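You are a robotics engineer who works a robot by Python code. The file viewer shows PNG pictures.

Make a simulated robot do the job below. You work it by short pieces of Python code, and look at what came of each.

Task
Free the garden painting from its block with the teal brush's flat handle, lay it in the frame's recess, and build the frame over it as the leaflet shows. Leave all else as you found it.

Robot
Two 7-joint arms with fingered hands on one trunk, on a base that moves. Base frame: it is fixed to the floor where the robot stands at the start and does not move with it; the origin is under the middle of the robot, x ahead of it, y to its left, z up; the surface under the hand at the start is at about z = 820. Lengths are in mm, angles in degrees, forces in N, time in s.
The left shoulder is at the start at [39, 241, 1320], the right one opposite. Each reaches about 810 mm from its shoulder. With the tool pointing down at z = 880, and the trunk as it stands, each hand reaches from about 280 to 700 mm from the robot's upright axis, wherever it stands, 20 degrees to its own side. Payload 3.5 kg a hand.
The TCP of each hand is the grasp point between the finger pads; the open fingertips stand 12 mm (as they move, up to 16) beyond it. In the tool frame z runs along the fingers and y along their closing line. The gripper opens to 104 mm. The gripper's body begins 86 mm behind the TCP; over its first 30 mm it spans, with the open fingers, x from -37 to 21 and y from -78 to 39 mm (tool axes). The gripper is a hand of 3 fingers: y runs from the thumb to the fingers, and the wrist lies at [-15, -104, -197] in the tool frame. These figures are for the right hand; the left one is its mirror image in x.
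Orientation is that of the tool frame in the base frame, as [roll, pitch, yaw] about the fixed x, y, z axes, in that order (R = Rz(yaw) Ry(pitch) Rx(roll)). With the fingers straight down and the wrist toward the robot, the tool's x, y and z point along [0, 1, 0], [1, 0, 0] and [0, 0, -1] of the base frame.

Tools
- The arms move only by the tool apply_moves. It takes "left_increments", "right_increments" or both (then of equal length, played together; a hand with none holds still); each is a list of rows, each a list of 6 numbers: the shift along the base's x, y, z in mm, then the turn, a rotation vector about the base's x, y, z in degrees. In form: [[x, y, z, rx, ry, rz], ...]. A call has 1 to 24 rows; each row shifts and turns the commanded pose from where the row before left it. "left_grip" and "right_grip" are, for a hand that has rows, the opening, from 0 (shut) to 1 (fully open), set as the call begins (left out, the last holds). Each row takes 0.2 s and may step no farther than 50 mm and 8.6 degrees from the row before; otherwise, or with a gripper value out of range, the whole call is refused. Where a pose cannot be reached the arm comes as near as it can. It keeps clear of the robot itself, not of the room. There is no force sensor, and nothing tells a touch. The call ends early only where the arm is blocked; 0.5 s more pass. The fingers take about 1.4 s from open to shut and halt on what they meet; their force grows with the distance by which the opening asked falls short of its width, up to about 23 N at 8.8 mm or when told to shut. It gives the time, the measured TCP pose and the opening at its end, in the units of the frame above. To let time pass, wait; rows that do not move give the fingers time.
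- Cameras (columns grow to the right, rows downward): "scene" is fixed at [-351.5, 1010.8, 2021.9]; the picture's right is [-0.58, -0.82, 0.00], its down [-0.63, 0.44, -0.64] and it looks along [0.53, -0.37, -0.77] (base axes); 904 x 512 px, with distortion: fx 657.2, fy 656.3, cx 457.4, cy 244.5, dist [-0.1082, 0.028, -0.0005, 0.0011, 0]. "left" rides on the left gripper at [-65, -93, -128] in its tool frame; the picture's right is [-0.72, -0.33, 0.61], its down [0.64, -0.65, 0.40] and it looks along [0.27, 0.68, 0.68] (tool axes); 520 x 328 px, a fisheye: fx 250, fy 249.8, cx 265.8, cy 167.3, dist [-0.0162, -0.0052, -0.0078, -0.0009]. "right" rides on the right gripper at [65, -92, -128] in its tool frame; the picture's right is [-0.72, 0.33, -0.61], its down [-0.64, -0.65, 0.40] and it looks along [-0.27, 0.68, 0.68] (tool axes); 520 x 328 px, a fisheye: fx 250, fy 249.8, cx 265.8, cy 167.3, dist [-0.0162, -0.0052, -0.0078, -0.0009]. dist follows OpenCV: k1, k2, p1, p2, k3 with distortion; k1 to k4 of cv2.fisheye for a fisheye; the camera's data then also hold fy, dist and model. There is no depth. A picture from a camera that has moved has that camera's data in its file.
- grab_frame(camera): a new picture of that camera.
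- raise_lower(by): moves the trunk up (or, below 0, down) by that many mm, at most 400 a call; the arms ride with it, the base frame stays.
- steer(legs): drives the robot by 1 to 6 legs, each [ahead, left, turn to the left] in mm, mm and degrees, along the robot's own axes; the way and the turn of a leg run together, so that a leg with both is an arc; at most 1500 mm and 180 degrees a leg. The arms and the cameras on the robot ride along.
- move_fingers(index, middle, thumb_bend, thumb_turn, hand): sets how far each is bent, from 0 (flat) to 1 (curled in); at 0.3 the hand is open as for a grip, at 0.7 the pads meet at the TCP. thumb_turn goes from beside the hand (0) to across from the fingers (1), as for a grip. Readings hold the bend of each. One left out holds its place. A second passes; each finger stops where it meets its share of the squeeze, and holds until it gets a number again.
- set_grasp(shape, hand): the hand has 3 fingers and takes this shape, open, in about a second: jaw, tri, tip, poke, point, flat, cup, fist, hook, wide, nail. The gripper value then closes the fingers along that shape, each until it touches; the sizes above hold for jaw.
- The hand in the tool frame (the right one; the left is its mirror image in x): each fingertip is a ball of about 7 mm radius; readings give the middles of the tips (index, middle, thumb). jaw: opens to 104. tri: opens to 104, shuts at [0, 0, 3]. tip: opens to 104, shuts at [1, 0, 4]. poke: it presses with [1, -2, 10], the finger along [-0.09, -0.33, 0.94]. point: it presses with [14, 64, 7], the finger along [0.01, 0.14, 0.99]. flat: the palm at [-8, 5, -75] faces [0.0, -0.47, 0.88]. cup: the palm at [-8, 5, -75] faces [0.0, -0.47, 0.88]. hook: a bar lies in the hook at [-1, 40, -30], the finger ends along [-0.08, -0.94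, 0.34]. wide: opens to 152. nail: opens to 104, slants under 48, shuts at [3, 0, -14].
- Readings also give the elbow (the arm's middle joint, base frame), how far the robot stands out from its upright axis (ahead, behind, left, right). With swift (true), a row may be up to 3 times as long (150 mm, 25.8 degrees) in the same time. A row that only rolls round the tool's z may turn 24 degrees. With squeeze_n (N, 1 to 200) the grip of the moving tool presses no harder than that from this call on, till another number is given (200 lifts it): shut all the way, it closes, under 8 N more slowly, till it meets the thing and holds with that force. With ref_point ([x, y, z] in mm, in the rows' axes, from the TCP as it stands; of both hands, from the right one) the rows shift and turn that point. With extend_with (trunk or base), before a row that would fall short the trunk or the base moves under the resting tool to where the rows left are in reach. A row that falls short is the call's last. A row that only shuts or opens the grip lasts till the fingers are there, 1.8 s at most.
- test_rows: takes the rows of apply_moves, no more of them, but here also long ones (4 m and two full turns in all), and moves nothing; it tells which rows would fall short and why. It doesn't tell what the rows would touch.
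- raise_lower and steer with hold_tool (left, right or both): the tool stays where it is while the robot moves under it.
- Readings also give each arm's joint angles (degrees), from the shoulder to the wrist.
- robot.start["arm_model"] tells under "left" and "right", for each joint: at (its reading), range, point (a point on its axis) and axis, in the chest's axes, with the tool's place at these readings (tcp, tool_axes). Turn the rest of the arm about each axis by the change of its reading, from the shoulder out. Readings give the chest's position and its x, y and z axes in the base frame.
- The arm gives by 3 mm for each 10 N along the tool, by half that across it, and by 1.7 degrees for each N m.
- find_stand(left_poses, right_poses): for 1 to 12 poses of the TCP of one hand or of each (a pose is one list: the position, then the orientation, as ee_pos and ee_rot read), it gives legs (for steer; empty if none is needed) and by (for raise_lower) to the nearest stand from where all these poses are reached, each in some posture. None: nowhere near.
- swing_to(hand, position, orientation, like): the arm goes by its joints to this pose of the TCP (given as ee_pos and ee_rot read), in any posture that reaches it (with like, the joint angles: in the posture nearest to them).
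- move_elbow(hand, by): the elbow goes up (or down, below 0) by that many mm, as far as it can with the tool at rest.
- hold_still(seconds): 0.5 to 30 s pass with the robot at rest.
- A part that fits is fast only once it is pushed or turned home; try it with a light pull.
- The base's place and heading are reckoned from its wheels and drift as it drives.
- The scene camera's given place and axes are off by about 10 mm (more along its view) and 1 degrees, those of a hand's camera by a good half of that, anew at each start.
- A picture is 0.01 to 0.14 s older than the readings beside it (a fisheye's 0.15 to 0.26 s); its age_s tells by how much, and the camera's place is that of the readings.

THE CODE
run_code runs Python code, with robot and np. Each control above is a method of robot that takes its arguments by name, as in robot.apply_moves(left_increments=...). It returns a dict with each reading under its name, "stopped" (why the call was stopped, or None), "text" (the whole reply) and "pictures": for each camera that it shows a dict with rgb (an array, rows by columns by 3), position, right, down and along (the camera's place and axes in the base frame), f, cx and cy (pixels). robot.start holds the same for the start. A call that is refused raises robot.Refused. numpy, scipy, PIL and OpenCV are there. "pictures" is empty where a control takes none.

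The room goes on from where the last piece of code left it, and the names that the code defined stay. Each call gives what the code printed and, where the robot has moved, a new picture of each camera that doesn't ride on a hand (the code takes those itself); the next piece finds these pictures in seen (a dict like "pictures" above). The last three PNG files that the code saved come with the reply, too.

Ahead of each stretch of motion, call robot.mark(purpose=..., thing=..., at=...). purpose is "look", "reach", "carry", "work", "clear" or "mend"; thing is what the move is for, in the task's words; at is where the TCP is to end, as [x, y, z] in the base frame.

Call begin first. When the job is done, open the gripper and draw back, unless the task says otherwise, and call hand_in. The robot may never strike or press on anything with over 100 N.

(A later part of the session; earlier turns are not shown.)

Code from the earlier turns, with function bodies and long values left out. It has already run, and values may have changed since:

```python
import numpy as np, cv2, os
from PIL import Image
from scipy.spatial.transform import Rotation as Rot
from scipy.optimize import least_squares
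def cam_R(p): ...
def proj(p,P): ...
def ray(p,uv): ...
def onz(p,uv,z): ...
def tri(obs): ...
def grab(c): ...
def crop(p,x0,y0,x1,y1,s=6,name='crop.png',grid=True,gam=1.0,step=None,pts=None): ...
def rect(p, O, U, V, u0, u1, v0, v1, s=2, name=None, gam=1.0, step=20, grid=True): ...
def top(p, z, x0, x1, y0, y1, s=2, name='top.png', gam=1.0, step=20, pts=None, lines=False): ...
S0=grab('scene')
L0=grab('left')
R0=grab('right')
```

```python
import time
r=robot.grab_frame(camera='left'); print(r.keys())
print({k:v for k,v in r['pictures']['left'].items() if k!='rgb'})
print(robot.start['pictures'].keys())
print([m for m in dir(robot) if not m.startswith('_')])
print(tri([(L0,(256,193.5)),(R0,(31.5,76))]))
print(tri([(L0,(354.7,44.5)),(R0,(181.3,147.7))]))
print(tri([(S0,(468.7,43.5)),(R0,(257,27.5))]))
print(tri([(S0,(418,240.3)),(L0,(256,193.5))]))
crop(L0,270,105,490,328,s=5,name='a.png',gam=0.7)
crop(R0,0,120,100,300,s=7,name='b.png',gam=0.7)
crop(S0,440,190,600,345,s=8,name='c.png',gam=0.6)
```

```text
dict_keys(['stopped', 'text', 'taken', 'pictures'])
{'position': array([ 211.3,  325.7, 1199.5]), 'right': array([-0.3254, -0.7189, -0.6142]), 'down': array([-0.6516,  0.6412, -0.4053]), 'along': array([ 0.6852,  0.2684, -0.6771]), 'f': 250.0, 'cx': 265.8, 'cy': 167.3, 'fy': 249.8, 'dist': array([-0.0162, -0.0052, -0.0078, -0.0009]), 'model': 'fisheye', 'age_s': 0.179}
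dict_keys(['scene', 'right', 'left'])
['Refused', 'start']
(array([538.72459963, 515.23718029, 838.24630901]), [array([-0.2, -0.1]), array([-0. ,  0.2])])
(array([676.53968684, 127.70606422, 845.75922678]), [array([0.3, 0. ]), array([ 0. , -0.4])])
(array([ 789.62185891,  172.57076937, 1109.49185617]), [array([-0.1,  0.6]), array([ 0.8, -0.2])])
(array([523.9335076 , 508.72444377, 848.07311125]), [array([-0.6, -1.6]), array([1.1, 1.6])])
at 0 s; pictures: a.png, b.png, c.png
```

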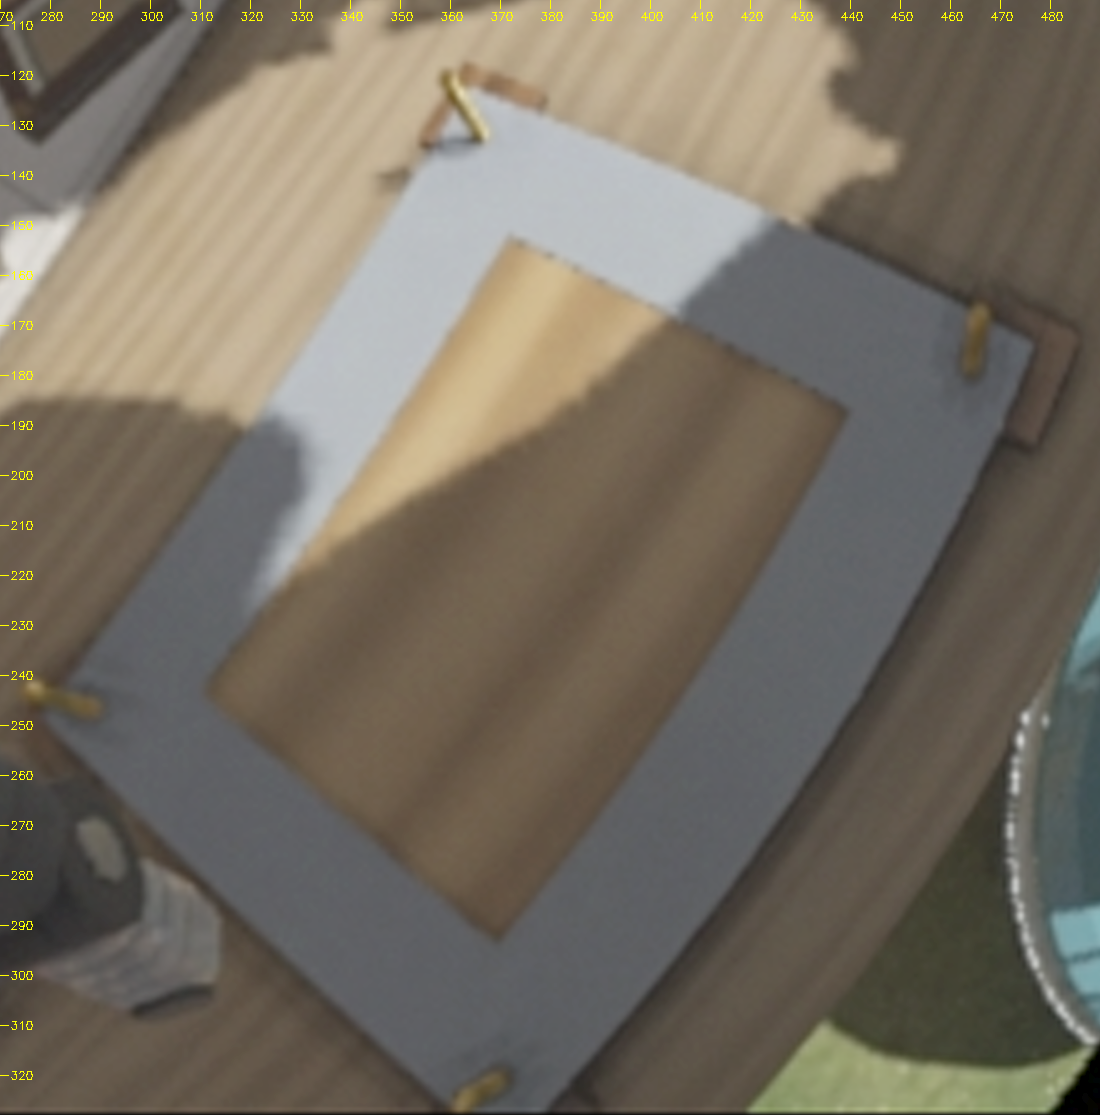

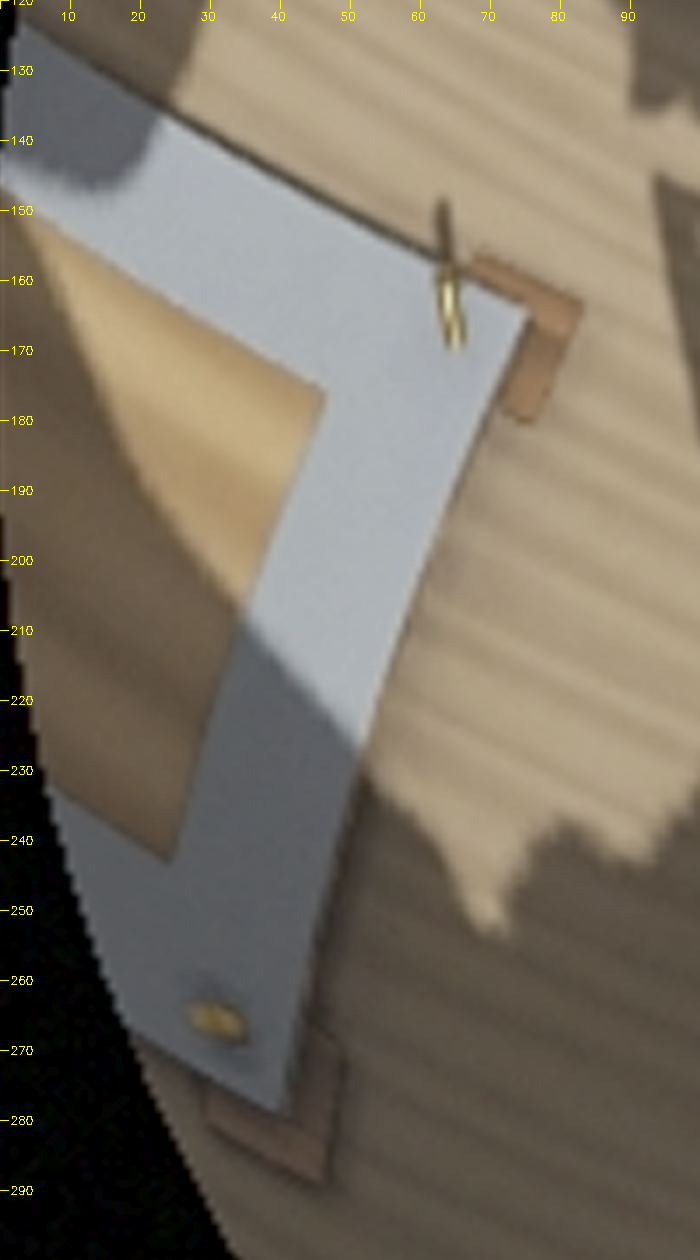

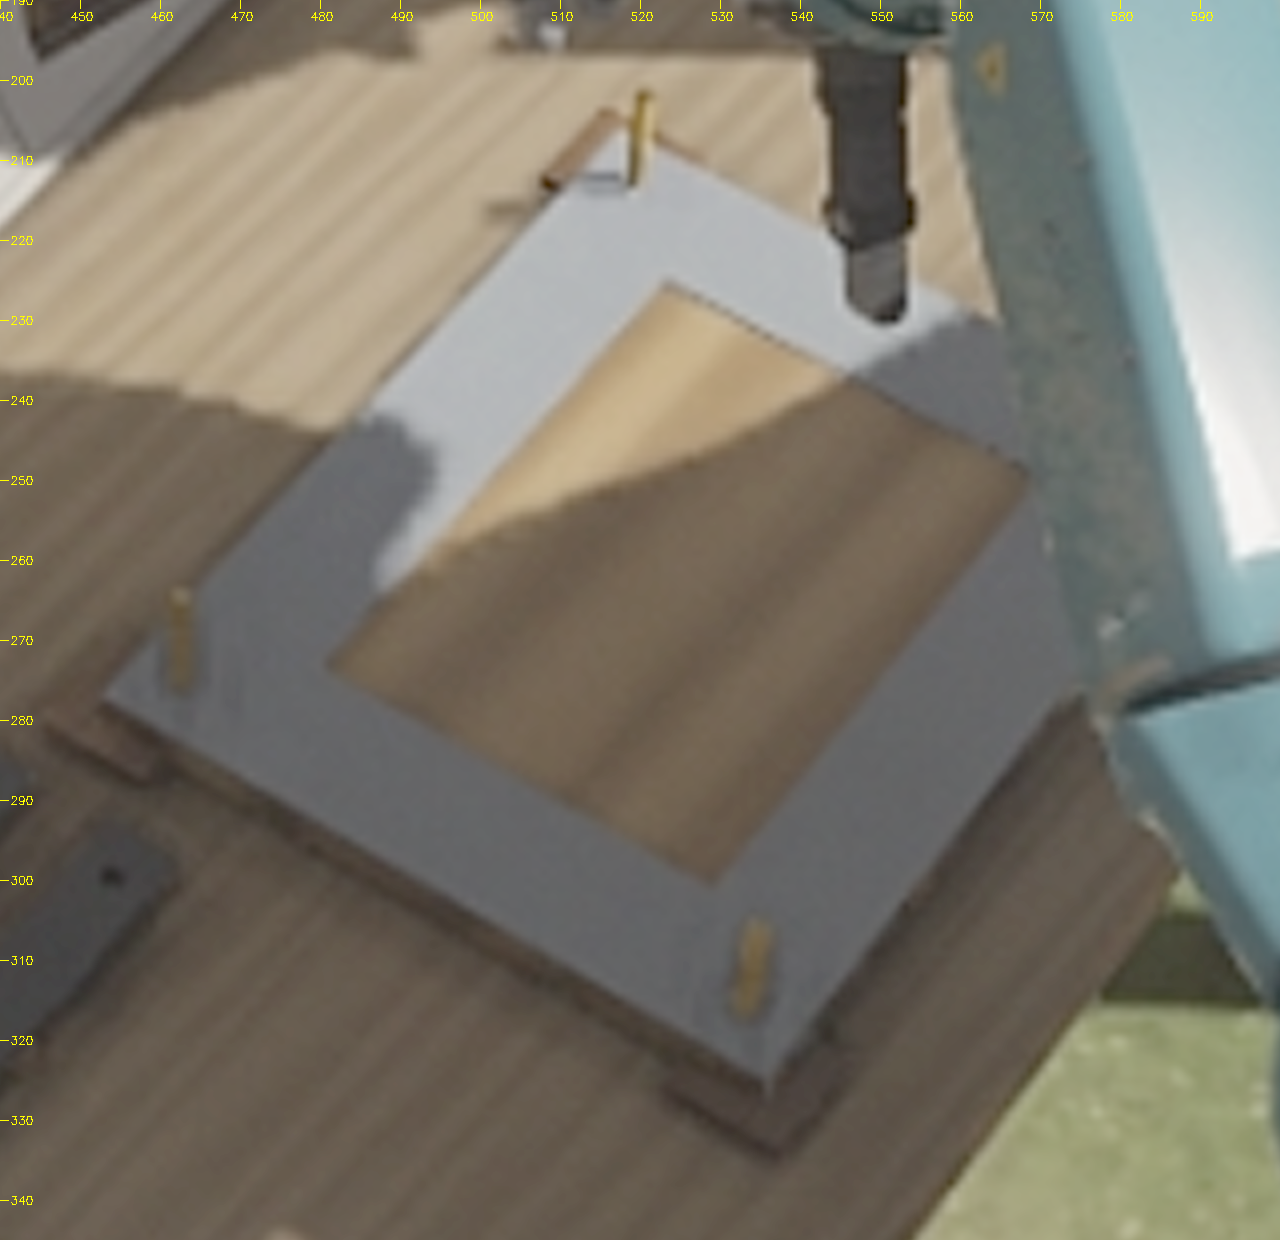

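```python
import pickle, copy
PICS={}   # name -> dict(pic, cam, stand)
def reg(name,p,cam,stand=0,tcp=None):
    q=dict(p); q['cam']=cam; q['stand']=stand; q['name']=name; q['tcp']=tcp; PICS[name]=q; return q
reg('S0',S0,'scene');reg('L0',L0,'left');reg('R0',R0,'right')
CAL={'scene':np.zeros(6),'left':np.zeros(6),'right':np.zeros(6)}
STAND={0:np.zeros(3)}   # odom -> world: rotate about (0,0) by th(deg), then shift
def Rz(a): 
    a=np.radians(a); return np.array([[np.cos(a),-np.sin(a),0],[np.sin(a),np.cos(a),0],[0,0,1]])
def ortho(R):
    U,_,V=np.linalg.svd(R); return U@V
def cor(p,cal=None,stand=None,extra=None):
    if isinstance(p,str): p=PICS[p]
    cal=cal or CAL; stand=stand or STAND
    c=cal[p['cam']].copy()
    if extra is not None: c=c+extra
    R=ortho(cam_R(p)); pos=p['position']+R.T@c[:3]
    R=Rot.from_rotvec(np.radians(c[3:])).as_matrix()@R
    if p['cam']!='scene':
        s=stand[p['stand']]; Q=Rz(s[2]); pos=Q@pos+np.array([s[0],s[1],0]); R=R@Q.T
    q=dict(p); q.update(position=pos,right=R[0],down=R[1],along=R[2]); return q
OBS={
'lfBL':{'S0':(418,240.3),'L0':(256,193.5),'R0':(31.5,76)},
'lfBR':{'S0':(512.8,143.8),'L0':(354.7,44.5),'R0':(181.3,147.7)},
'lfTR':{'S0':(468.7,43.3),'R0':(257.2,27.5)},
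'RFR':{'S0':(523.3,225),'L0':(372,152),'R0':(46.8,176.2)},
'RNR':{'S0':(569,248.7),'L0':(440,187.3),'R0':(24.7,243.2)},
'RNL':{'S0':(529,300.8),'L0':(369.5,293.5)},
'RFL':{'S0':(480.7,273),'L0':(311,243)},
'OFR':{'L0':(365,122.3),'R0':(75.8,165)},
'ONR':{'L0':(476.7,174),'R0':(40.5,279.5)},
'pFRb':{'S0':(519,212.8),'L0':(366.5,132.3),'R0':(65.3,169)},
'pFRt':{'S0':(520.7,201.7),'L0':(359.7,120),'R0':(63.8,158.5)},
'pFLb':{'S0':(462.7,275.8),'L0':(289,246.5)},
'pFLt':{'S0':(462.5,264.5),'L0':(276.7,243)},
'pNLb':{'S0':(533.2,316.5),'L0':(370,321)},
'tabFR':{'S0':(487,58.3),'R0':(286.5,117.5)},
'gTL':{'S0':(594.5,126.5),'R0':(139,219)},
'gBL':{'L0':(441.5,86.5),'R0':(121,242.5)},
'cTL':{'S0':(578.3,122),'R0':(147,183.5)},
}
for k,o in OBS.items(): 
    X,e=tri([(cor(n),uv) for n,uv in o.items()]); print(k,X.round(1),e)
print(robot.start['pictures']['left']['position'])
crop(S0,480,140,620,240,s=10,name='a.png',gam=0.6,pts=proj(S0,[[306.7+58.2,390.9-6.1,1069.2-3.3],[306.7+58.8,390.9+11,1069.2-4.4],[306.7-58.8,390.9,1069.2-2]]))
crop(S0,570,10,670,110,s=10,name='b.png',gam=0.6,pts=proj(S0,[[450.5+57.7,45+6,1157.6-2.4],[450.5+59.1,45-10.7,1157.6-4.1],[450.5-58.6,45,1157.6-2]]))
```

```text
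lfBL [530.6 508.8 844.2] [array([-2.1, -2.2]), array([ 1.3, -0.1]), array([-1.7,  1.8])]
lfBR [657.7 128.5 860.2] [array([-3.1, -1.5]), array([ 2.4, -1.8]), array([-2.7,  1.6])]
lfTR [ 789.4  172.5 1110. ] [array([-0. ,  0.6]), array([ 0.7, -0.3])]
RFR [423.5 283.6 851.8] [array([-4.2, -2.4]), array([ 3.7, -0. ]), array([-1.8,  3. ])]
RNR [306.2 241.3 844.6] [array([-4.7, -1.2]), array([ 3.4, -0. ]), array([-0.3,  3.6])]
RNL [243.2 408.3 845.3] [array([-3.2, -1.8]), array([4.7, 2.6])]
RFL [360.8 449.6 853.3] [array([-1.9, -2.3]), array([3. , 2.9])]
OFR [487.7 259.4 846.1] [array([-0., -0.]), array([-0.,  0.])]
ONR [283.9 187.5 841. ] [array([-0.1, -0. ]), array([0. , 0.1])]
pFRb [459.8 266.7 852.1] [array([-3.8, -2.3]), array([ 3.7, -0.2]), array([-2. ,  2.4])]
pFRt [458.8 266.5 892. ] [array([-4.1, -2.4]), array([ 3.3, -0.7]), array([-2.5,  3.6])]
pFLb [378.2 486.7 853.2] [array([-1.8, -2.5]), array([2.8, 3.1])]
pFLt [378.3 485.9 891.2] [array([-1.3, -1.9]), array([2.2, 2.5])]
pNLb [206.8 426.5 842.9] [array([-3.5, -1.6]), array([4.8, 2.5])]
tabFR [983.6 -39.7 880.5] [array([ 0. , -0.5]), array([-0.4,  0.2])]
gTL [ 415.5  102.2 1073.2] [array([-3.4, -1.9]), array([-1.7,  9.9])]
gBL [437.9 105.4 837.7] [array([-0.9, -0.2]), array([0. , 1.1])]
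cTL [ 449.   117.5 1071. ] [array([-2.3, -2. ]), array([-2.5,  7.2])]
[ 211.3  325.7 1199.5]
at 0 s; pictures: a.png, b.png
```

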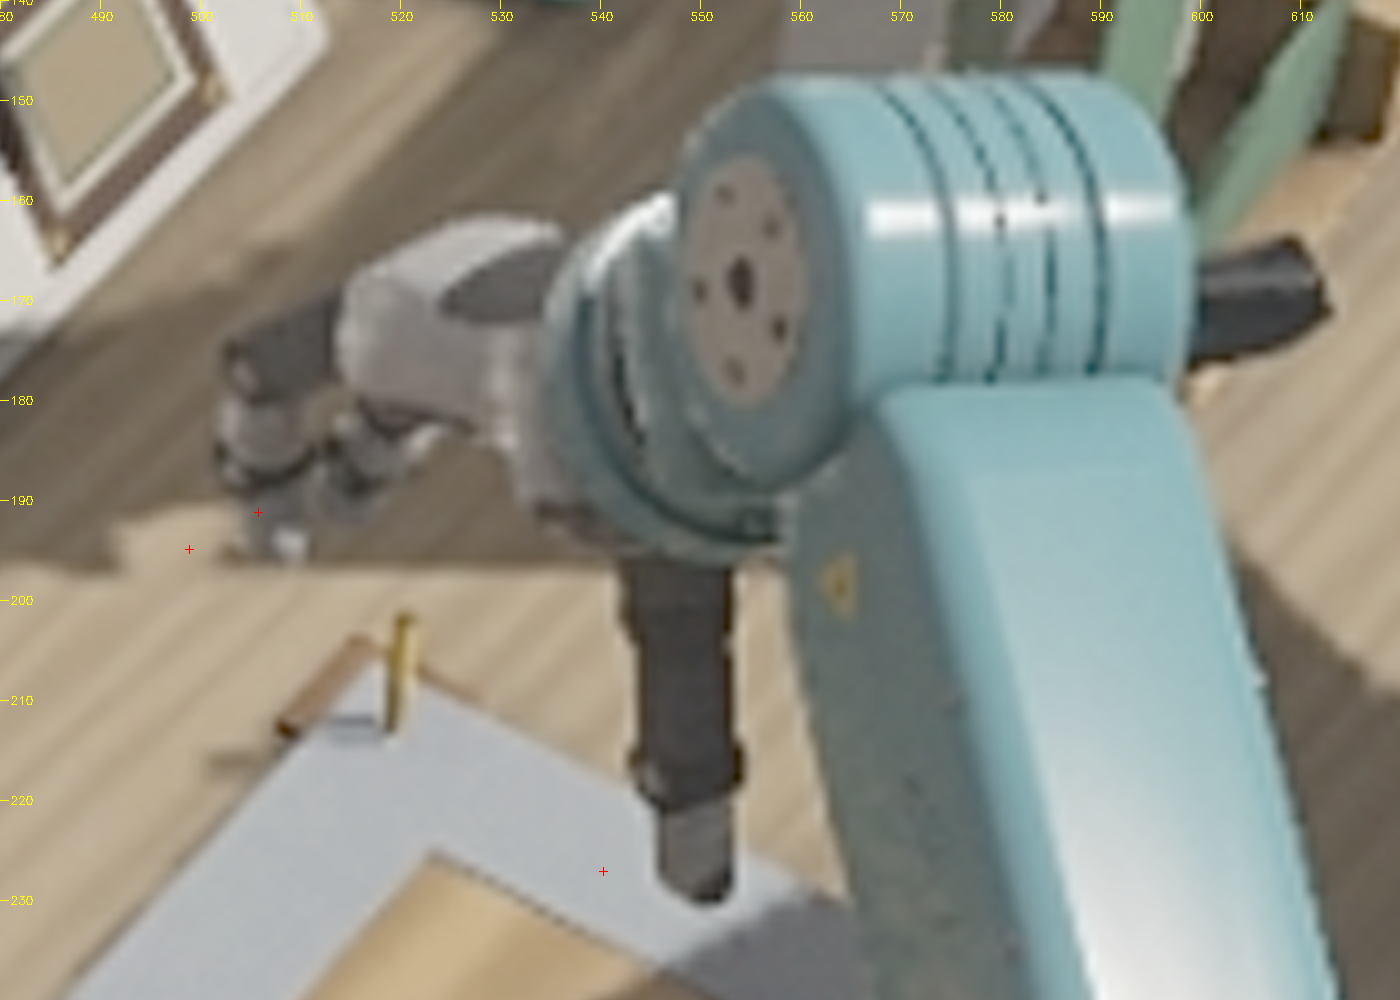

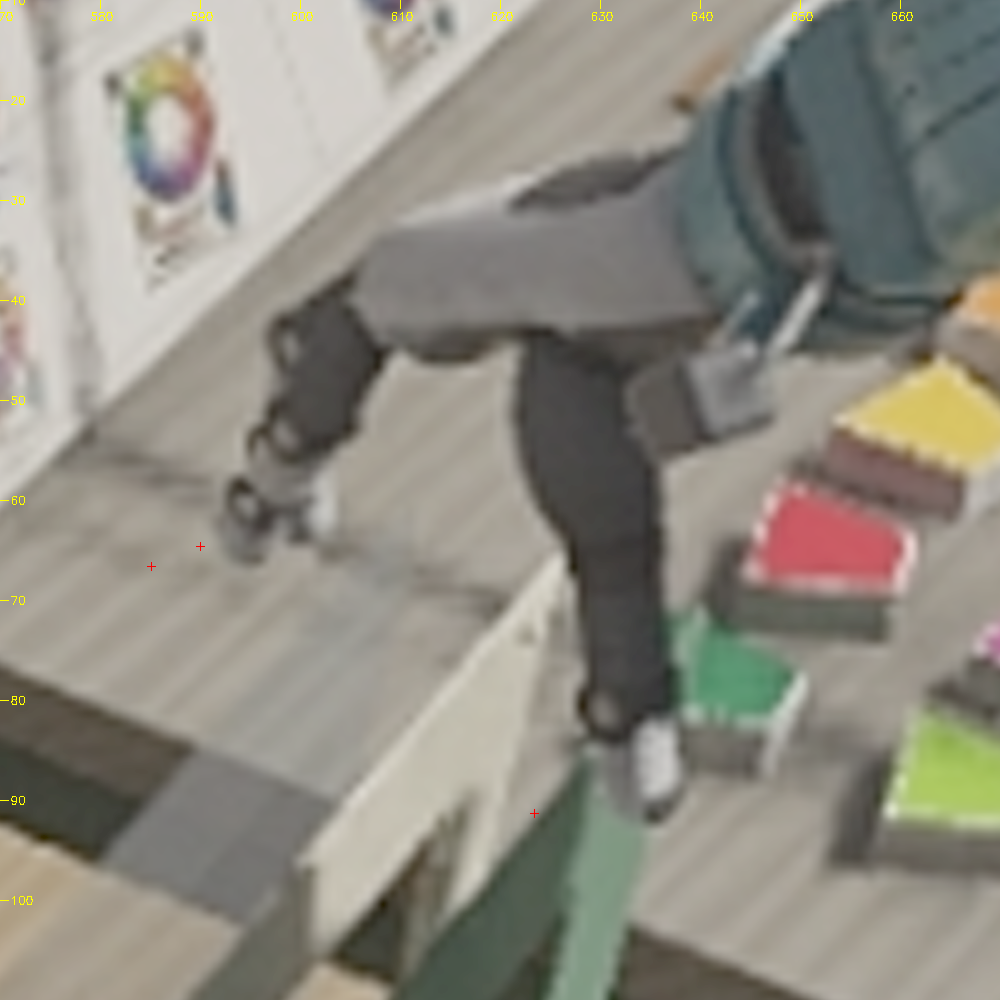

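```python
def pose(r,h): return np.array(r[h+'_ee_pos'],float),Rot.from_euler('xyz',r[h+'_ee_rot'],degrees=True).as_matrix()
def tips(r,h):
    p,R=pose(r,h); return p+np.array(r[h+'_fingertips'])@R.T
tl=tips(robot.start,'left'); tr=tips(robot.start,'right')
KNOWN=[('S0',(549.7,226.3),tl[2],0),('S0',(508.3,192.8),tl[1],0),('S0',(515,188.7),tl[0],0),('S0',(633.7,88),tr[2],0),('S0',(595,63),tr[0],0),('S0',(600,61),tr[1],0)]
PTS={}
CONS=[]  # functions of PTS dict -> residual list
def BA(verbose=True,names=None):
    global CAL,STAND,PTS,EXTRA
    keys=[k for k in OBS if len(OBS[k])>=2 or k in PTS]
    for k in keys:
        if k not in PTS: PTS[k]=tri([(cor(n),uv) for n,uv in OBS[k].items()])[0]
    st=[s for s in STAND if s!=0]
    pn=sorted({n for k in keys for n in OBS[k] if PICS[n]['cam']!='scene'})
    x0=np.concatenate([CAL['scene'],CAL['left'],CAL['right']]+[STAND[s] for s in st]+[np.zeros(6) for n in pn]+[PTS[k] for k in keys])
    bypic={}
    for i,k in enumerate(keys):
        for n,uv in OBS[k].items(): bypic.setdefault(n,[]).append((i,uv))
    def unpack(x):
        cal={'scene':x[0:6],'left':x[6:12],'right':x[12:18]}; o=18
        sd={0:np.zeros(3)}
        for s in st: sd[s]=x[o:o+3]; o+=3
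        ex={}
        for n in pn: ex[n]=x[o:o+6]; o+=6
        return cal,sd,ex,x[o:].reshape(-1,3)
    def res(x,rep=False):
        cal,sd,ex,P=unpack(x); out=[]
        for n,l in bypic.items():
            c=cor(n,cal,sd,ex.get(n)); e=proj(c,P[[i for i,_ in l]])-np.array([uv for _,uv in l])
            out.append(e.ravel()/0.5)
            if rep:
                for (i,_),ee in zip(l,e):
                    if np.abs(ee).max()>1.0: print('  big',n,keys[i],ee.round(1))
        for n,uv,X,s in KNOWN:
            Xw=Rz(sd[s][2])@X+np.array([sd[s][0],sd[s][1],0])
            e=proj(cor(n,cal,sd,ex.get(n)),Xw)[0]-uv; out.append(e/1.0)
            if rep and np.abs(e).max()>1.2: print('  known',n,e.round(1))
        out.append(cal['scene']/np.array([8,8,14,.8,.8,.8]))
        for h in('left','right'): out.append(cal[h]/np.array([3,3,4,.5,.5,.5]))
        for s in st: out.append(sd[s]/np.array([40,40,3]))
        for n in pn: out.append(ex[n]/np.array([.3,.3,.3,.07,.07,.07]))
        D=dict(zip(keys,P))
        for f in CONS: out.append(np.atleast_1d(f(D)))
        return np.concatenate(out)
    sol=least_squares(res,x0,loss='soft_l1',f_scale=2,x_scale='jac',max_nfev=60)
    cal,sd,ex,P=unpack(sol.x); CAL=cal; STAND=sd; EXTRA=ex; PTS.update(dict(zip(keys,P)))
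    if verbose:
        res(sol.x,True); print('cost',sol.cost,len(sol.fun),len(sol.x))
        for k in CAL: print(k,CAL[k].round(2))
        for s in st: print('stand',s,STAND[s].round(2))
    return sol
FR=['RFR','RNR','RNL','RFL','OFR','ONR','pFRb','pFLb','pNLb']
CONS.append(lambda D:[(D[k][2]-D['RFR'][2])/0.7 for k in FR[1:]])
CONS.append(lambda D:np.r_[(D['pFRt']-D['pFRb'])[:2],(D['pFLt']-D['pFLb'])[:2]]/0.7)
CONS.append(lambda D:np.r_[(D['RFR']-D['RNR']-D['RFL']+D['RNL'])[:2]/0.5,(D['RFR']-D['RNR'])@(D['RFR']-D['RFL'])/180/0.5])
del OBS['gTL'],OBS['cTL']
sol=BA()
for k in PTS: print(k,PTS[k].round(1))
d=PTS['RFL']+PTS['RNL']-PTS['RFR']-PTS['RNR']; print(np.degrees(np.arctan2(-d[0],d[1])),np.linalg.norm(d)/2,np.linalg.norm(PTS['RFR']-PTS['RNR']))
crop(L0,200,115,330,320,s=5,name='a.png',gam=0.7,pts=proj(cor('L0'),tl))
crop(R0,205,115,350,320,s=5,name='b.png',gam=0.7,pts=proj(cor('R0'),tr))
```

```text
cost 15.59085971940059 133 78
scene [-2.13 -0.08  9.66  0.16  0.65  0.16]
left [ 0.23  2.26  3.7   0.59 -0.14 -0.45]
right [-3.31 -0.56  1.25  0.49  0.31 -0.12]
lfBL [538.2 521.7 830. ]
lfBR [678.6 130.  831.8]
lfTR [ 818.4  178.3 1089.4]
RFR [429.3 292.3 837.3]
RNR [307.7 249.7 837.4]
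RNL [248.2 418.5 837.2]
RFL [370.  461.  837.4]
OFR [485.9 264.  837.3]
ONR [280.1 192.3 837.1]
pFRb [466.3 274.9 837.3]
pFRt [466.2 274.8 877. ]
pFLb [387.9 498.5 837.5]
pFLt [387.9 498.2 876.1]
pNLb [210.7 436.9 837.2]
tabFR [1047.8  -55.9  827.4]
gBL [435.6 108.9 827.6]
19.404195739774405 178.90283117385567 128.85649549103695
at 0 s; pictures: a.png, b.png
```

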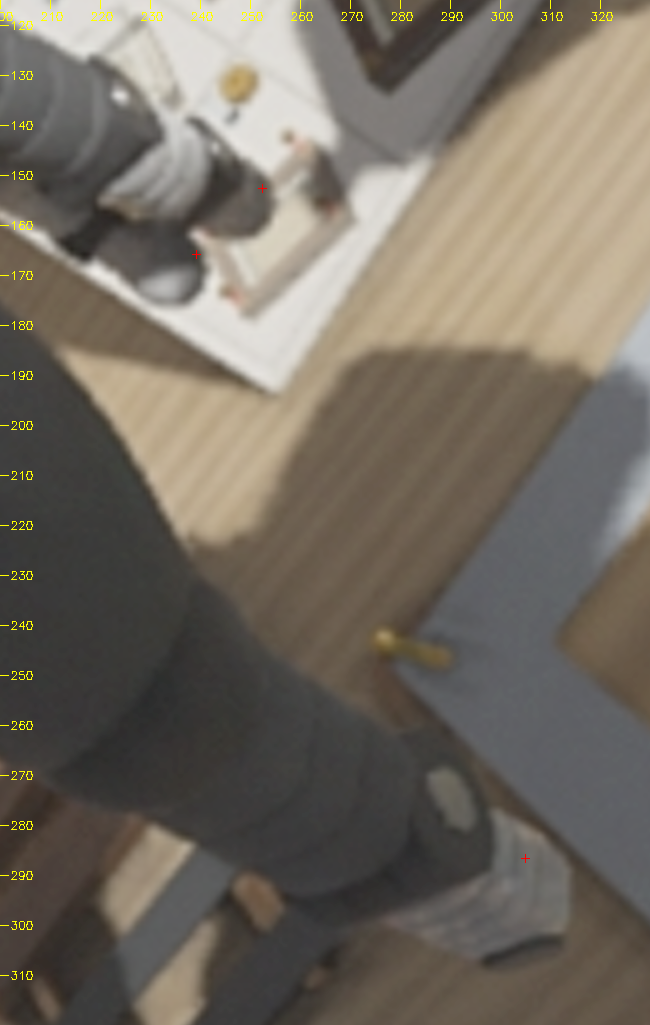

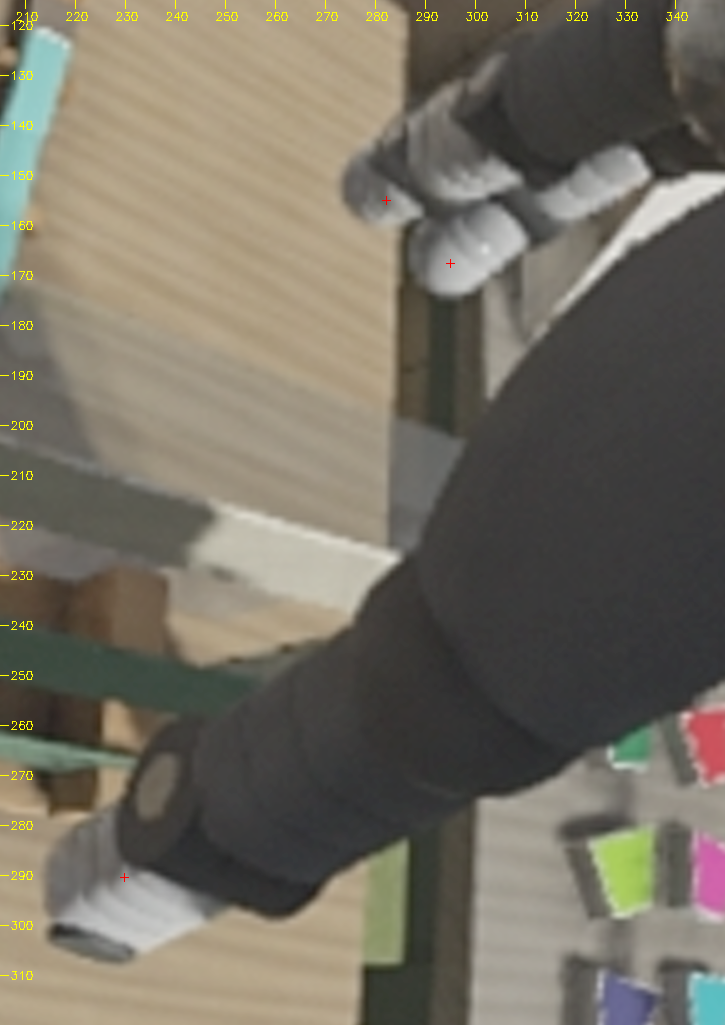

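```python
KNOWN+=[('L0',(247.7,155),tl[0],0),('L0',(233.7,168.3),tl[1],0),('R0',(280.7,153),tr[0],0),('R0',(294,167),tr[1],0)]
sol=BA()
for k in PTS: print(k,PTS[k].round(1))
d=PTS['RFL']+PTS['RNL']-PTS['RFR']-PTS['RNR']; print(np.degrees(np.arctan2(-d[0],d[1])),np.linalg.norm(d)/2,np.linalg.norm(PTS['RFR']-PTS['RNR']))
AT=19.4
def T2W(P): return np.array(P,float)@Rz(AT).T
def W2T(P): return np.array(P,float)@Rz(AT)
def tcam(p):
    q=dict(cor(p) if (isinstance(p,str) or 'cam' in p) else p)
    for k in('position','right','down','along'): q[k]=W2T(q[k])
    return q
for k in PTS: print(k,W2T(PTS[k]).round(1))
top(tcam('S0'),826,200,1050,-500,900,s=1.25,name='a.png',step=50,gam=0.75)
top(tcam('R0'),840,350,1000,-450,50,s=2,name='b.png',step=50,gam=0.75)
```

```text
cost 17.90630115803724 141 78
scene [-3.51  0.85 12.48  0.11  0.57  0.19]
left [ 3.74  0.45  7.02  0.53 -0.19 -0.46]
right [-2.43  0.06  5.3   0.63  0.16 -0.02]
lfBL [541.6 518.5 825.1]
lfBR [682.2 125.8 827.4]
lfTR [ 821.8  175.  1086.1]
RFR [432.1 288.9 833. ]
RNR [310.2 246.3 833.1]
RNL [250.7 415.5 832.8]
RFL [372.8 458.  833. ]
OFR [488.8 260.4 833. ]
ONR [282.4 188.8 832.8]
pFRb [469.2 271.4 833. ]
pFRt [469.1 271.3 872.9]
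pFLb [390.7 495.5 833.1]
pFLt [390.8 495.2 871.7]
pNLb [213.2 433.9 832.9]
tabFR [1052.8  -61.2  823. ]
gBL [438.3 105.  823.3]
19.35942537839674 179.24963892296546 129.12003686787003
lfBL [683.1 309.2 825.1]
lfBR [ 685.2 -108.   827.4]
lfTR [ 833.3 -107.9 1086.1]
RFR [503.5 128.9 833. ]
RNR [374.4 129.3 833.1]
RNL [374.5 308.6 832.8]
RFL [503.7 308.1 833. ]
OFR [547.6  83.3 833. ]
ONR [329.1  84.3 832.8]
pFRb [532.7 100.1 833. ]
pFRt [532.6 100.1 872.9]
pFLb [533.1 337.6 833.1]
pFLt [533.1 337.3 871.7]
pNLb [345.2 338.5 832.9]
tabFR [ 972.7 -407.4  823. ]
gBL [448.3 -46.6 823.3]
at 0 s; pictures: a.png, b.png
```

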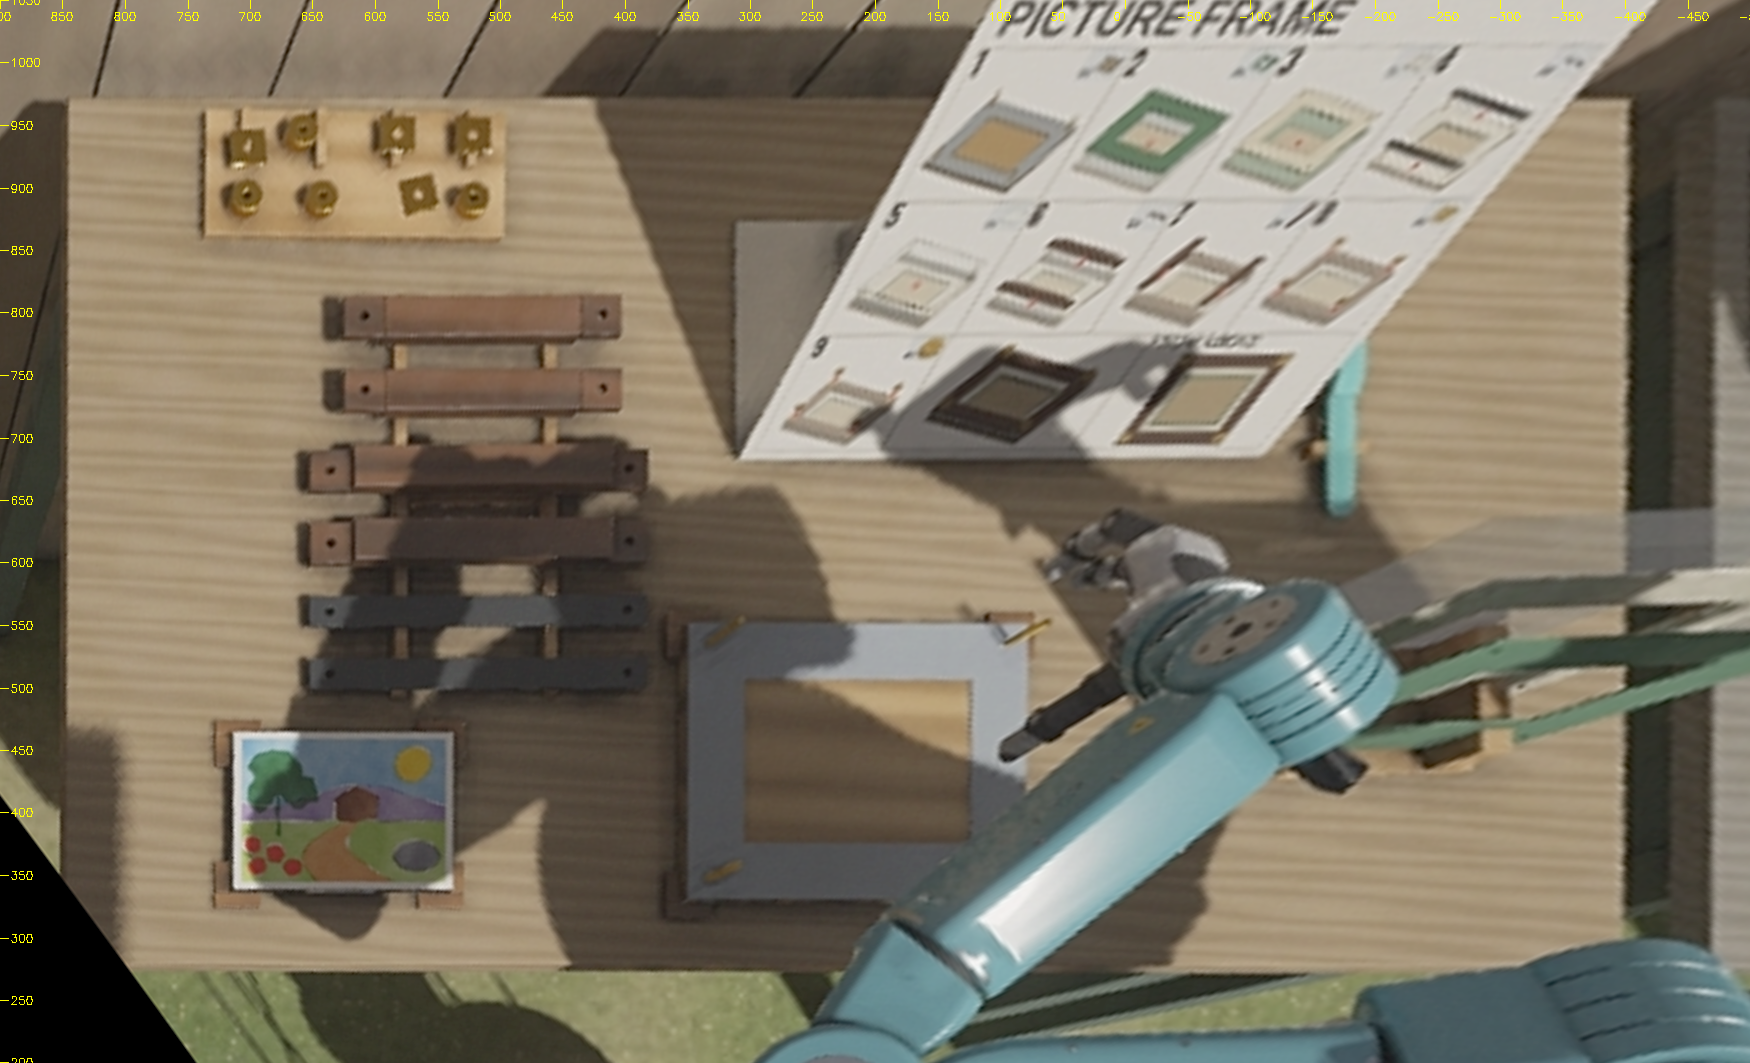

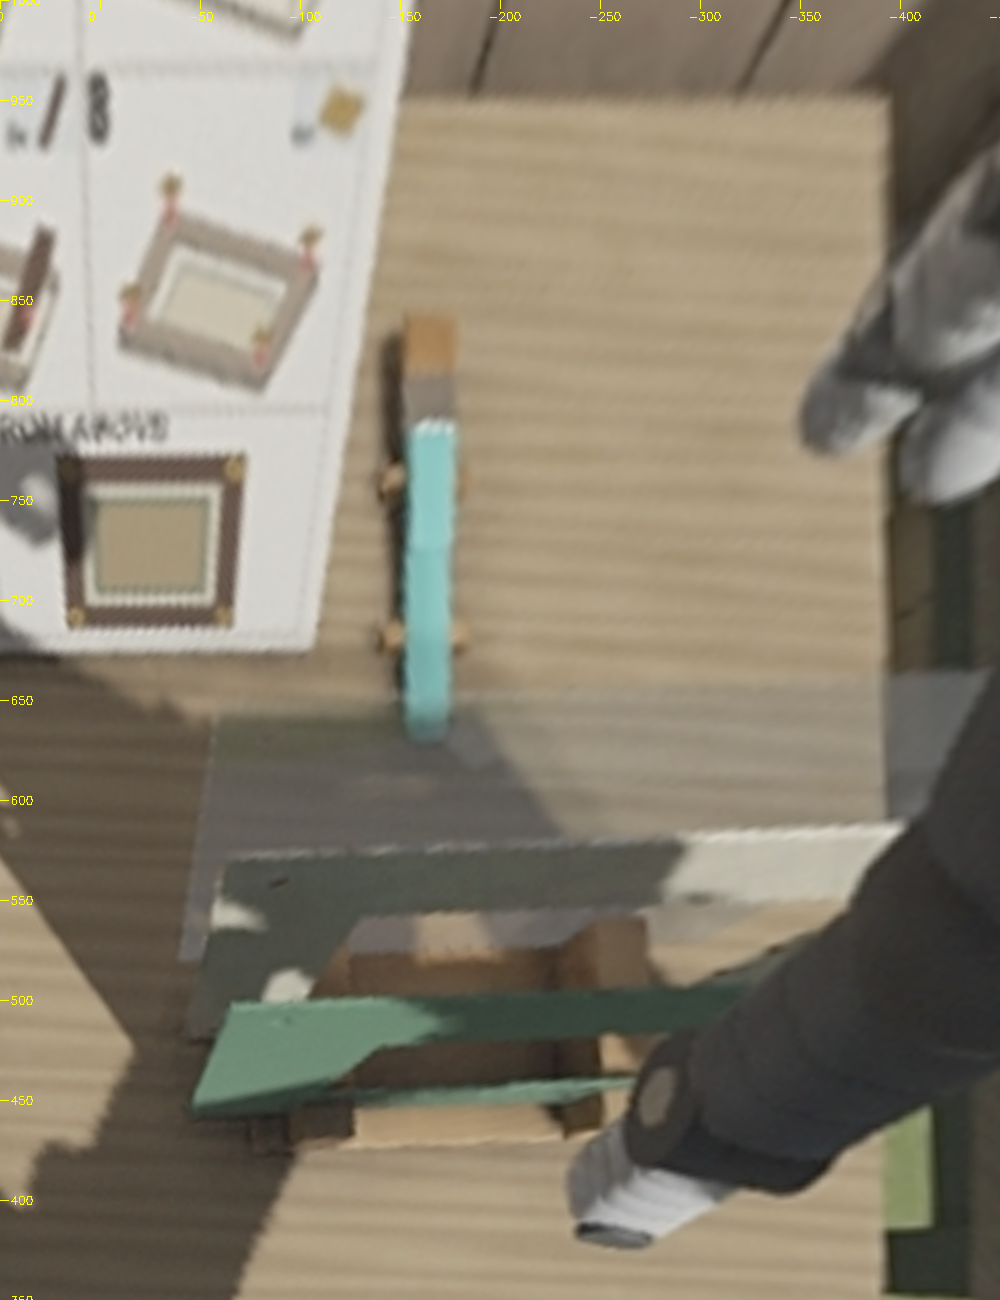

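```python
AM=robot.start['arm_model']
def fk(h,q):
    m=AM[h]; R=np.eye(3); t=np.zeros(3); pts=[];axs=[]
    for i in range(7):
        p=np.array(m['point'][i]); a=np.array(m['axis'][i]); a=a/np.linalg.norm(a)
        pts.append(R@p+t); axs.append(R@a)
        Ri=Rot.from_rotvec(a*np.radians(q[i]-m['at'][i])).as_matrix()
        t=t+R@(p-Ri@p); R=R@Ri
    return R@np.array(m['tcp'])+t, R@ortho(np.array(m['tool_axes']).T), np.array(pts),np.array(axs)
def chest(r): return np.array(r['chest position'],float), ortho(np.array(r['chest axes']).T)
cp,cR=chest(robot.start)
for h in('left','right'):
    p,R,pts,ax=fk(h,robot.start[h+'_joint angles']); print(cp+cR@p,robot.start[h+'_ee_pos'],(pts@cR.T+cp).round(0))
def Rdown(yawT,):  # tool down; yawT=0: tool y along +u (table axes), result in table axes
    return Rz(yawT)@np.array([[0,1,0],[1,0,0],[0,0,-1.]]).T
def eul(R): return Rot.from_matrix(R).as_euler('xyz',degrees=True)
def P6(pT,RT): return list(np.round(T2W(pT),1))+list(np.round(eul(Rz(AT)@RT),2))
print(robot.find_stand(right_poses=[P6([757,-165,840],Rdown(90)),P6([757,-165,1150],Rdown(90))]))
print(robot.find_stand(left_poses=[P6([945,700,835],Rdown(0)),P6([945,520,835],Rdown(0))]))
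print(robot.find_stand(left_poses=[P6([945,700,835],Rdown(0)),P6([945,520,835],Rdown(0)),P6([345,100,880],Rdown(0))]))
c=cor('S0'); pts=[]
for z,r in [(0,240),(100,240),(200,240),(820,80),(900,120),(1000,150),(1200,160)]:
    a=np.linspace(0,2*np.pi,40); pts+=list(proj(c,np.c_[r*np.cos(a),r*np.sin(a),np.full(40,z)]))
crop(S0,570,0,904,512,s=2.5,name='a.png',gam=0.7,pts=np.array(pts))
```

```text
[ 305.32023667  390.89061348 1069.81879149] [306.7, 390.9, 1069.2] [[  40.  173. 1320.]
 [  40.  240. 1320.]
 [   6.  310. 1273.]
 [ -47.  484. 1163.]
 [  42.  475. 1190.]
 [ 201.  406. 1267.]
 [ 234.  406. 1223.]]
[ 451.2864333    43.66624134 1158.99061818] [450.5, 45.0, 1157.6] [[  40. -174. 1320.]
 [  40. -241. 1320.]
 [ 126. -245. 1293.]
 [ 332. -227. 1243.]
 [ 356. -142. 1275.]
 [ 347.   29. 1356.]
 [ 380.   29. 1312.]]
{'stopped': None, 'text': 'legs: [[150.0, 75.0, 0.0], [0.0, 0.0, 60.0]]\nby: -100.0', 'legs': [[150.0, 75.0, 0.0], [0.0, 0.0, 60.0]], 'by': -100.0, 'pictures': {}}
{'stopped': None, 'text': 'legs: [[0.0, 525.0, 0.0], [0.0, 0.0, -30.0]]\nby: -100.0', 'legs': [[0.0, 525.0, 0.0], [0.0, 0.0, -30.0]], 'by': -100.0, 'pictures': {}}
{'stopped': None, 'text': 'legs: [[0.0, 375.0, 0.0], [0.0, 0.0, -30.0]]\nby: -200.0', 'legs': [[0.0, 375.0, 0.0], [0.0, 0.0, -30.0]], 'by': -200.0, 'pictures': {}}
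at 0 s; pictures: scene, a.png
```

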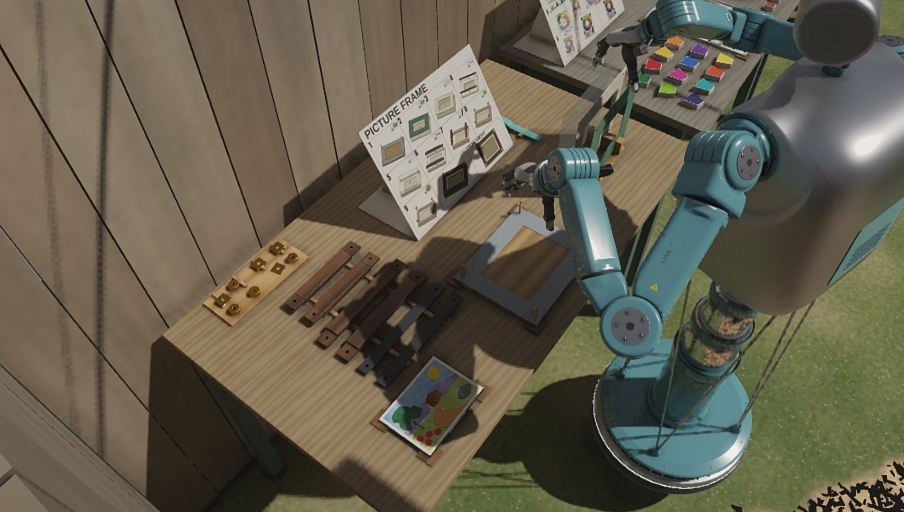

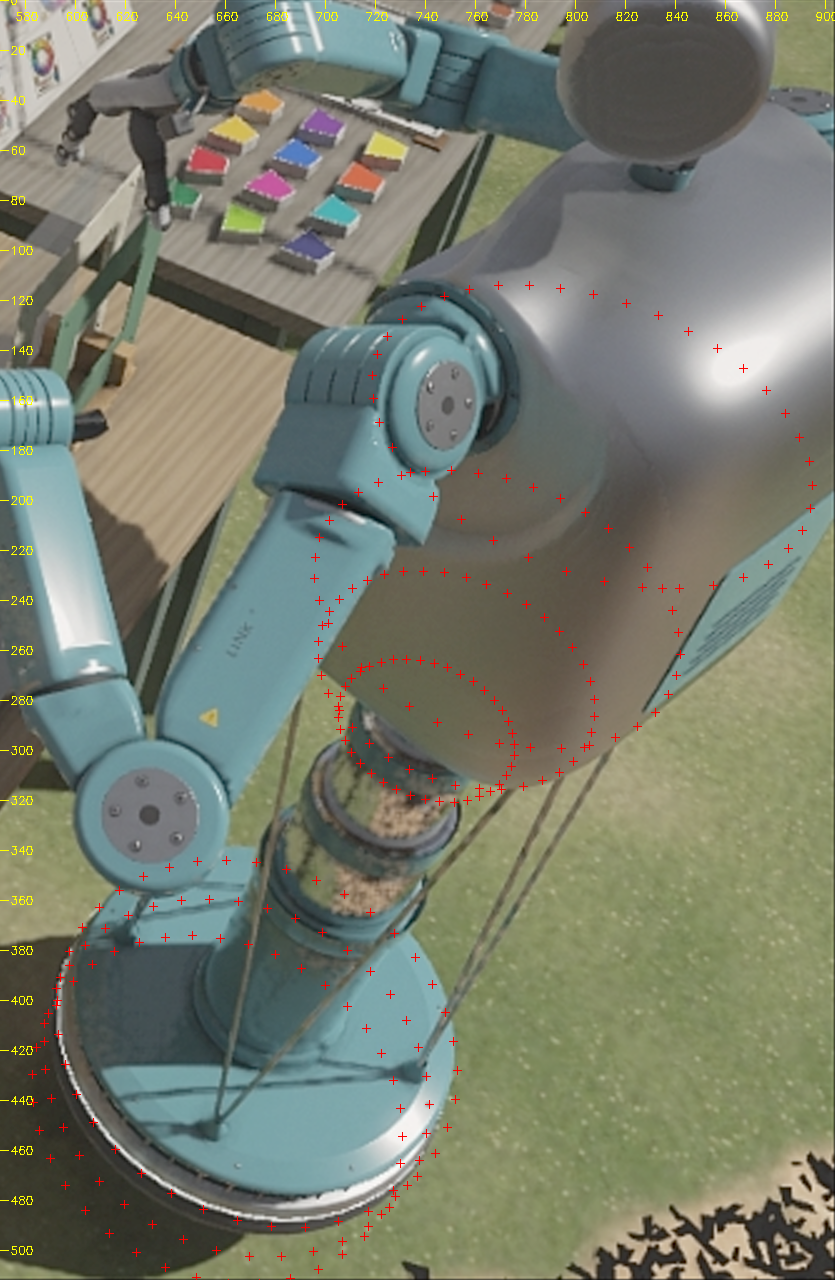

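```python
def triT(**o):
    X,e=tri([(tcam(n),uv) for n,uv in o.items()]); return X.round(1),e
print('gTL',triT(S0=(594.5,126.5),R0=(139,219)))
print('cTL',triT(S0=(578.3,122),R0=(147,183.5)))
print('pTL',triT(S0=(562.7,115),R0=(156,151.5)))
print('cBL',triT(L0=(422,81.5),R0=(124.5,223)))
print('pBL',triT(L0=(403.7,77),R0=(128.5,203)))
print('brush tip',triT(S0=(539.5,138),R0=(201,176.5),L0=(380.5,29.5)))
print('brush step',triT(S0=(511,124),R0=(209.7,141),L0=(349.3,26)))
print('rest L',triT(S0=(519.3,134.7),R0=(198,153),L0=(359.5,33)))
def ik(h,p,R,q0,wq=0.0,iters=60,elb=None):
    # p,R in chest frame
    lo,hi=np.array(AM[h]['range']).T; q=np.array(q0,float)
    for it in range(iters):
        t,Rt,pts,ax=fk(h,q)
        e=np.r_[p-t,200*Rot.from_matrix(R@Rt.T).as_rotvec()]
        if np.linalg.norm(e)<0.2: break
        J=np.vstack([np.cross(ax,t-pts).T,200*ax.T])
        w=np.ones(7)
        for k in range(3):
            Jw=J*w; dq=w*(Jw.T@np.linalg.solve(Jw@Jw.T+100*np.eye(6),e))
            bad=((q<=lo+1.01)&(dq<0))|((q>=hi-1.01)&(dq>0))
            if not bad.any(): break
            w[bad]=0
        m=np.abs(dq).max(); dq=dq*min(1,0.3/max(m,1e-9))
        q=np.clip(q+np.degrees(dq),lo+1,hi-1)
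    return q,np.linalg.norm(e)
def standchest(u,v,hd,z=1320,pitch=3.1,x=19.7):
    R=Rz(hd)@Rot.from_euler('y',pitch,degrees=True).as_matrix(); return np.array([u,v,z])+Rz(hd)@np.array([x,0,0]),R
def arm_at(h,st,p,R,q0):
    cp,cR=standchest(*st); q,e=ik(h,cR.T@(np.array(p)-cp),cR.T@R,q0); t,Rt,pts,ax=fk(h,q)
    return q,e,pts@cR.T+cp
q0=robot.start['right_joint angles']
for st in [(140,-50,40),(140,-50,30),(140,-20,20),(150,0,30),(120,-60,40),(140,-50,50)]:
    for z in (1130,950,840):
        q,e,pts=arm_at('right',st,[757,-165,z],Rdown(90),q0); print(st,z,q.round(0),round(e,1),'elbow',pts[3].round(0),'wrist',pts[5].round(0))
```

```text
gTL (array([ 439.4,  -42.9, 1053. ]), [array([0., 0.]), array([ 0., -0.])])
cTL (array([ 478.8,  -40.9, 1047.8]), [array([0.2, 0.1]), array([ 0.1, -0.5])])
pTL (array([ 517.7,  -38.7, 1049.6]), [array([0.5, 0.6]), array([ 0.8, -1.6])])
cBL (array([486.1, -43. , 826. ]), [array([0.3, 0. ]), array([-0. , -0.4])])
pBL (array([523.9, -39.2, 829.3]), [array([0.4, 0.1]), array([-0. , -0.5])])
brush tip (array([ 637.1, -167.9,  830.8]), [array([0.1, 0.1]), array([ 0.1, -0.7]), array([0.5, 0.1])])
brush step (array([ 728.8, -165.4,  837.4]), [array([-0.1, -0. ]), array([-0.1, -0.3]), array([ 0.4, -0.1])])
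rest L (array([ 689.7, -147.7,  830.4]), [array([-0.1,  0. ]), array([-0. , -0.6]), array([0.6, 0. ])])
(140, -50, 40) 1130 [ 47.  91. -43.  90. 121. -68. -56.] 0.1 elbow [ 538. -424. 1323.] wrist [ 772. -270. 1327.]
(140, -50, 40) 950 [ 41.  81. -63.  80. 127. -48. -76.] 0.0 elbow [ 556. -399. 1269.] wrist [ 772. -269. 1147.]
(140, -50, 40) 840 [ 36.  66. -67.  60. 135. -45. -93.] 0.0 elbow [ 564. -355. 1203.] wrist [ 772. -269. 1037.]
(140, -50, 30) 1130 [ 61.  67. -43.  81. 104. -81. -52.] 0.0 elbow [ 538. -410. 1264.] wrist [ 772. -269. 1327.]
(140, -50, 30) 950 [ 51.  63. -60.  70. 112. -58. -70.] 0.1 elbow [ 534. -397. 1222.] wrist [ 772. -269. 1147.]
(140, -50, 30) 840 [ 48.  50. -67.  47. 121. -53. -90.] 0.1 elbow [ 540. -343. 1175.] wrist [ 772. -269. 1037.]
(140, -20, 20) 1130 [ 71.  51. -48.  68. 100. -87. -58.] 0.0 elbow [ 521. -373. 1260.] wrist [ 772. -269. 1327.]
(140, -20, 20) 950 [ 60.  47. -62.  55. 107. -67. -77.] 0.1 elbow [ 513. -356. 1207.] wrist [ 772. -269. 1147.]
(140, -20, 20) 840 [  60.   26.  -66.   11.  116.  -67. -106.] 2.2 elbow [ 524. -251. 1173.] wrist [ 769. -269. 1038.]
(150, 0, 30) 1130 [ 55.  75. -40.  82. 110. -81. -57.] 0.1 elbow [ 525. -392. 1277.] wrist [ 772. -270. 1327.]
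(150, 0, 30) 950 [ 47.  69. -60.  71. 118. -58. -77.] 0.0 elbow [ 528. -375. 1236.] wrist [ 772. -269. 1147.]
(150, 0, 30) 840 [ 44.  56. -66.  49. 126. -54. -95.] 0.0 elbow [ 539. -324. 1182.] wrist [ 772. -269. 1037.]
(120, -60, 40) 1130 [ 49.  84. -40.  84. 115. -73. -55.] 0.0 elbow [ 535. -416. 1302.] wrist [ 772. -269. 1327.]
(120, -60, 40) 950 [ 43.  76. -61.  73. 124. -52. -76.] 0.0 elbow [ 545. -392. 1254.] wrist [ 772. -269. 1147.]
(120, -60, 40) 840 [ 39.  62. -65.  51. 132. -49. -93.] 0.0 elbow [ 550. -343. 1192.] wrist [ 772. -269. 1037.]
(140, -50, 50) 1130 [ 62. 110. -69.  95. 133. -61. -65.] 0.0 elbow [ 534. -410. 1369.] wrist [ 772. -269. 1327.]
(140, -50, 50) 950 [ 57.  96. -94.  85. 150. -39. -92.] 0.2 elbow [ 578. -373. 1321.] wrist [ 772. -270. 1147.]
(140, -50, 50) 840 [-65. 104.  -2.  81.  35.  27.  34.] 39.8 elbow [ 624. -304. 1319.] wrist [ 749. -270. 1071.]
at 0 s; pictures: none, as the robot has not moved
```

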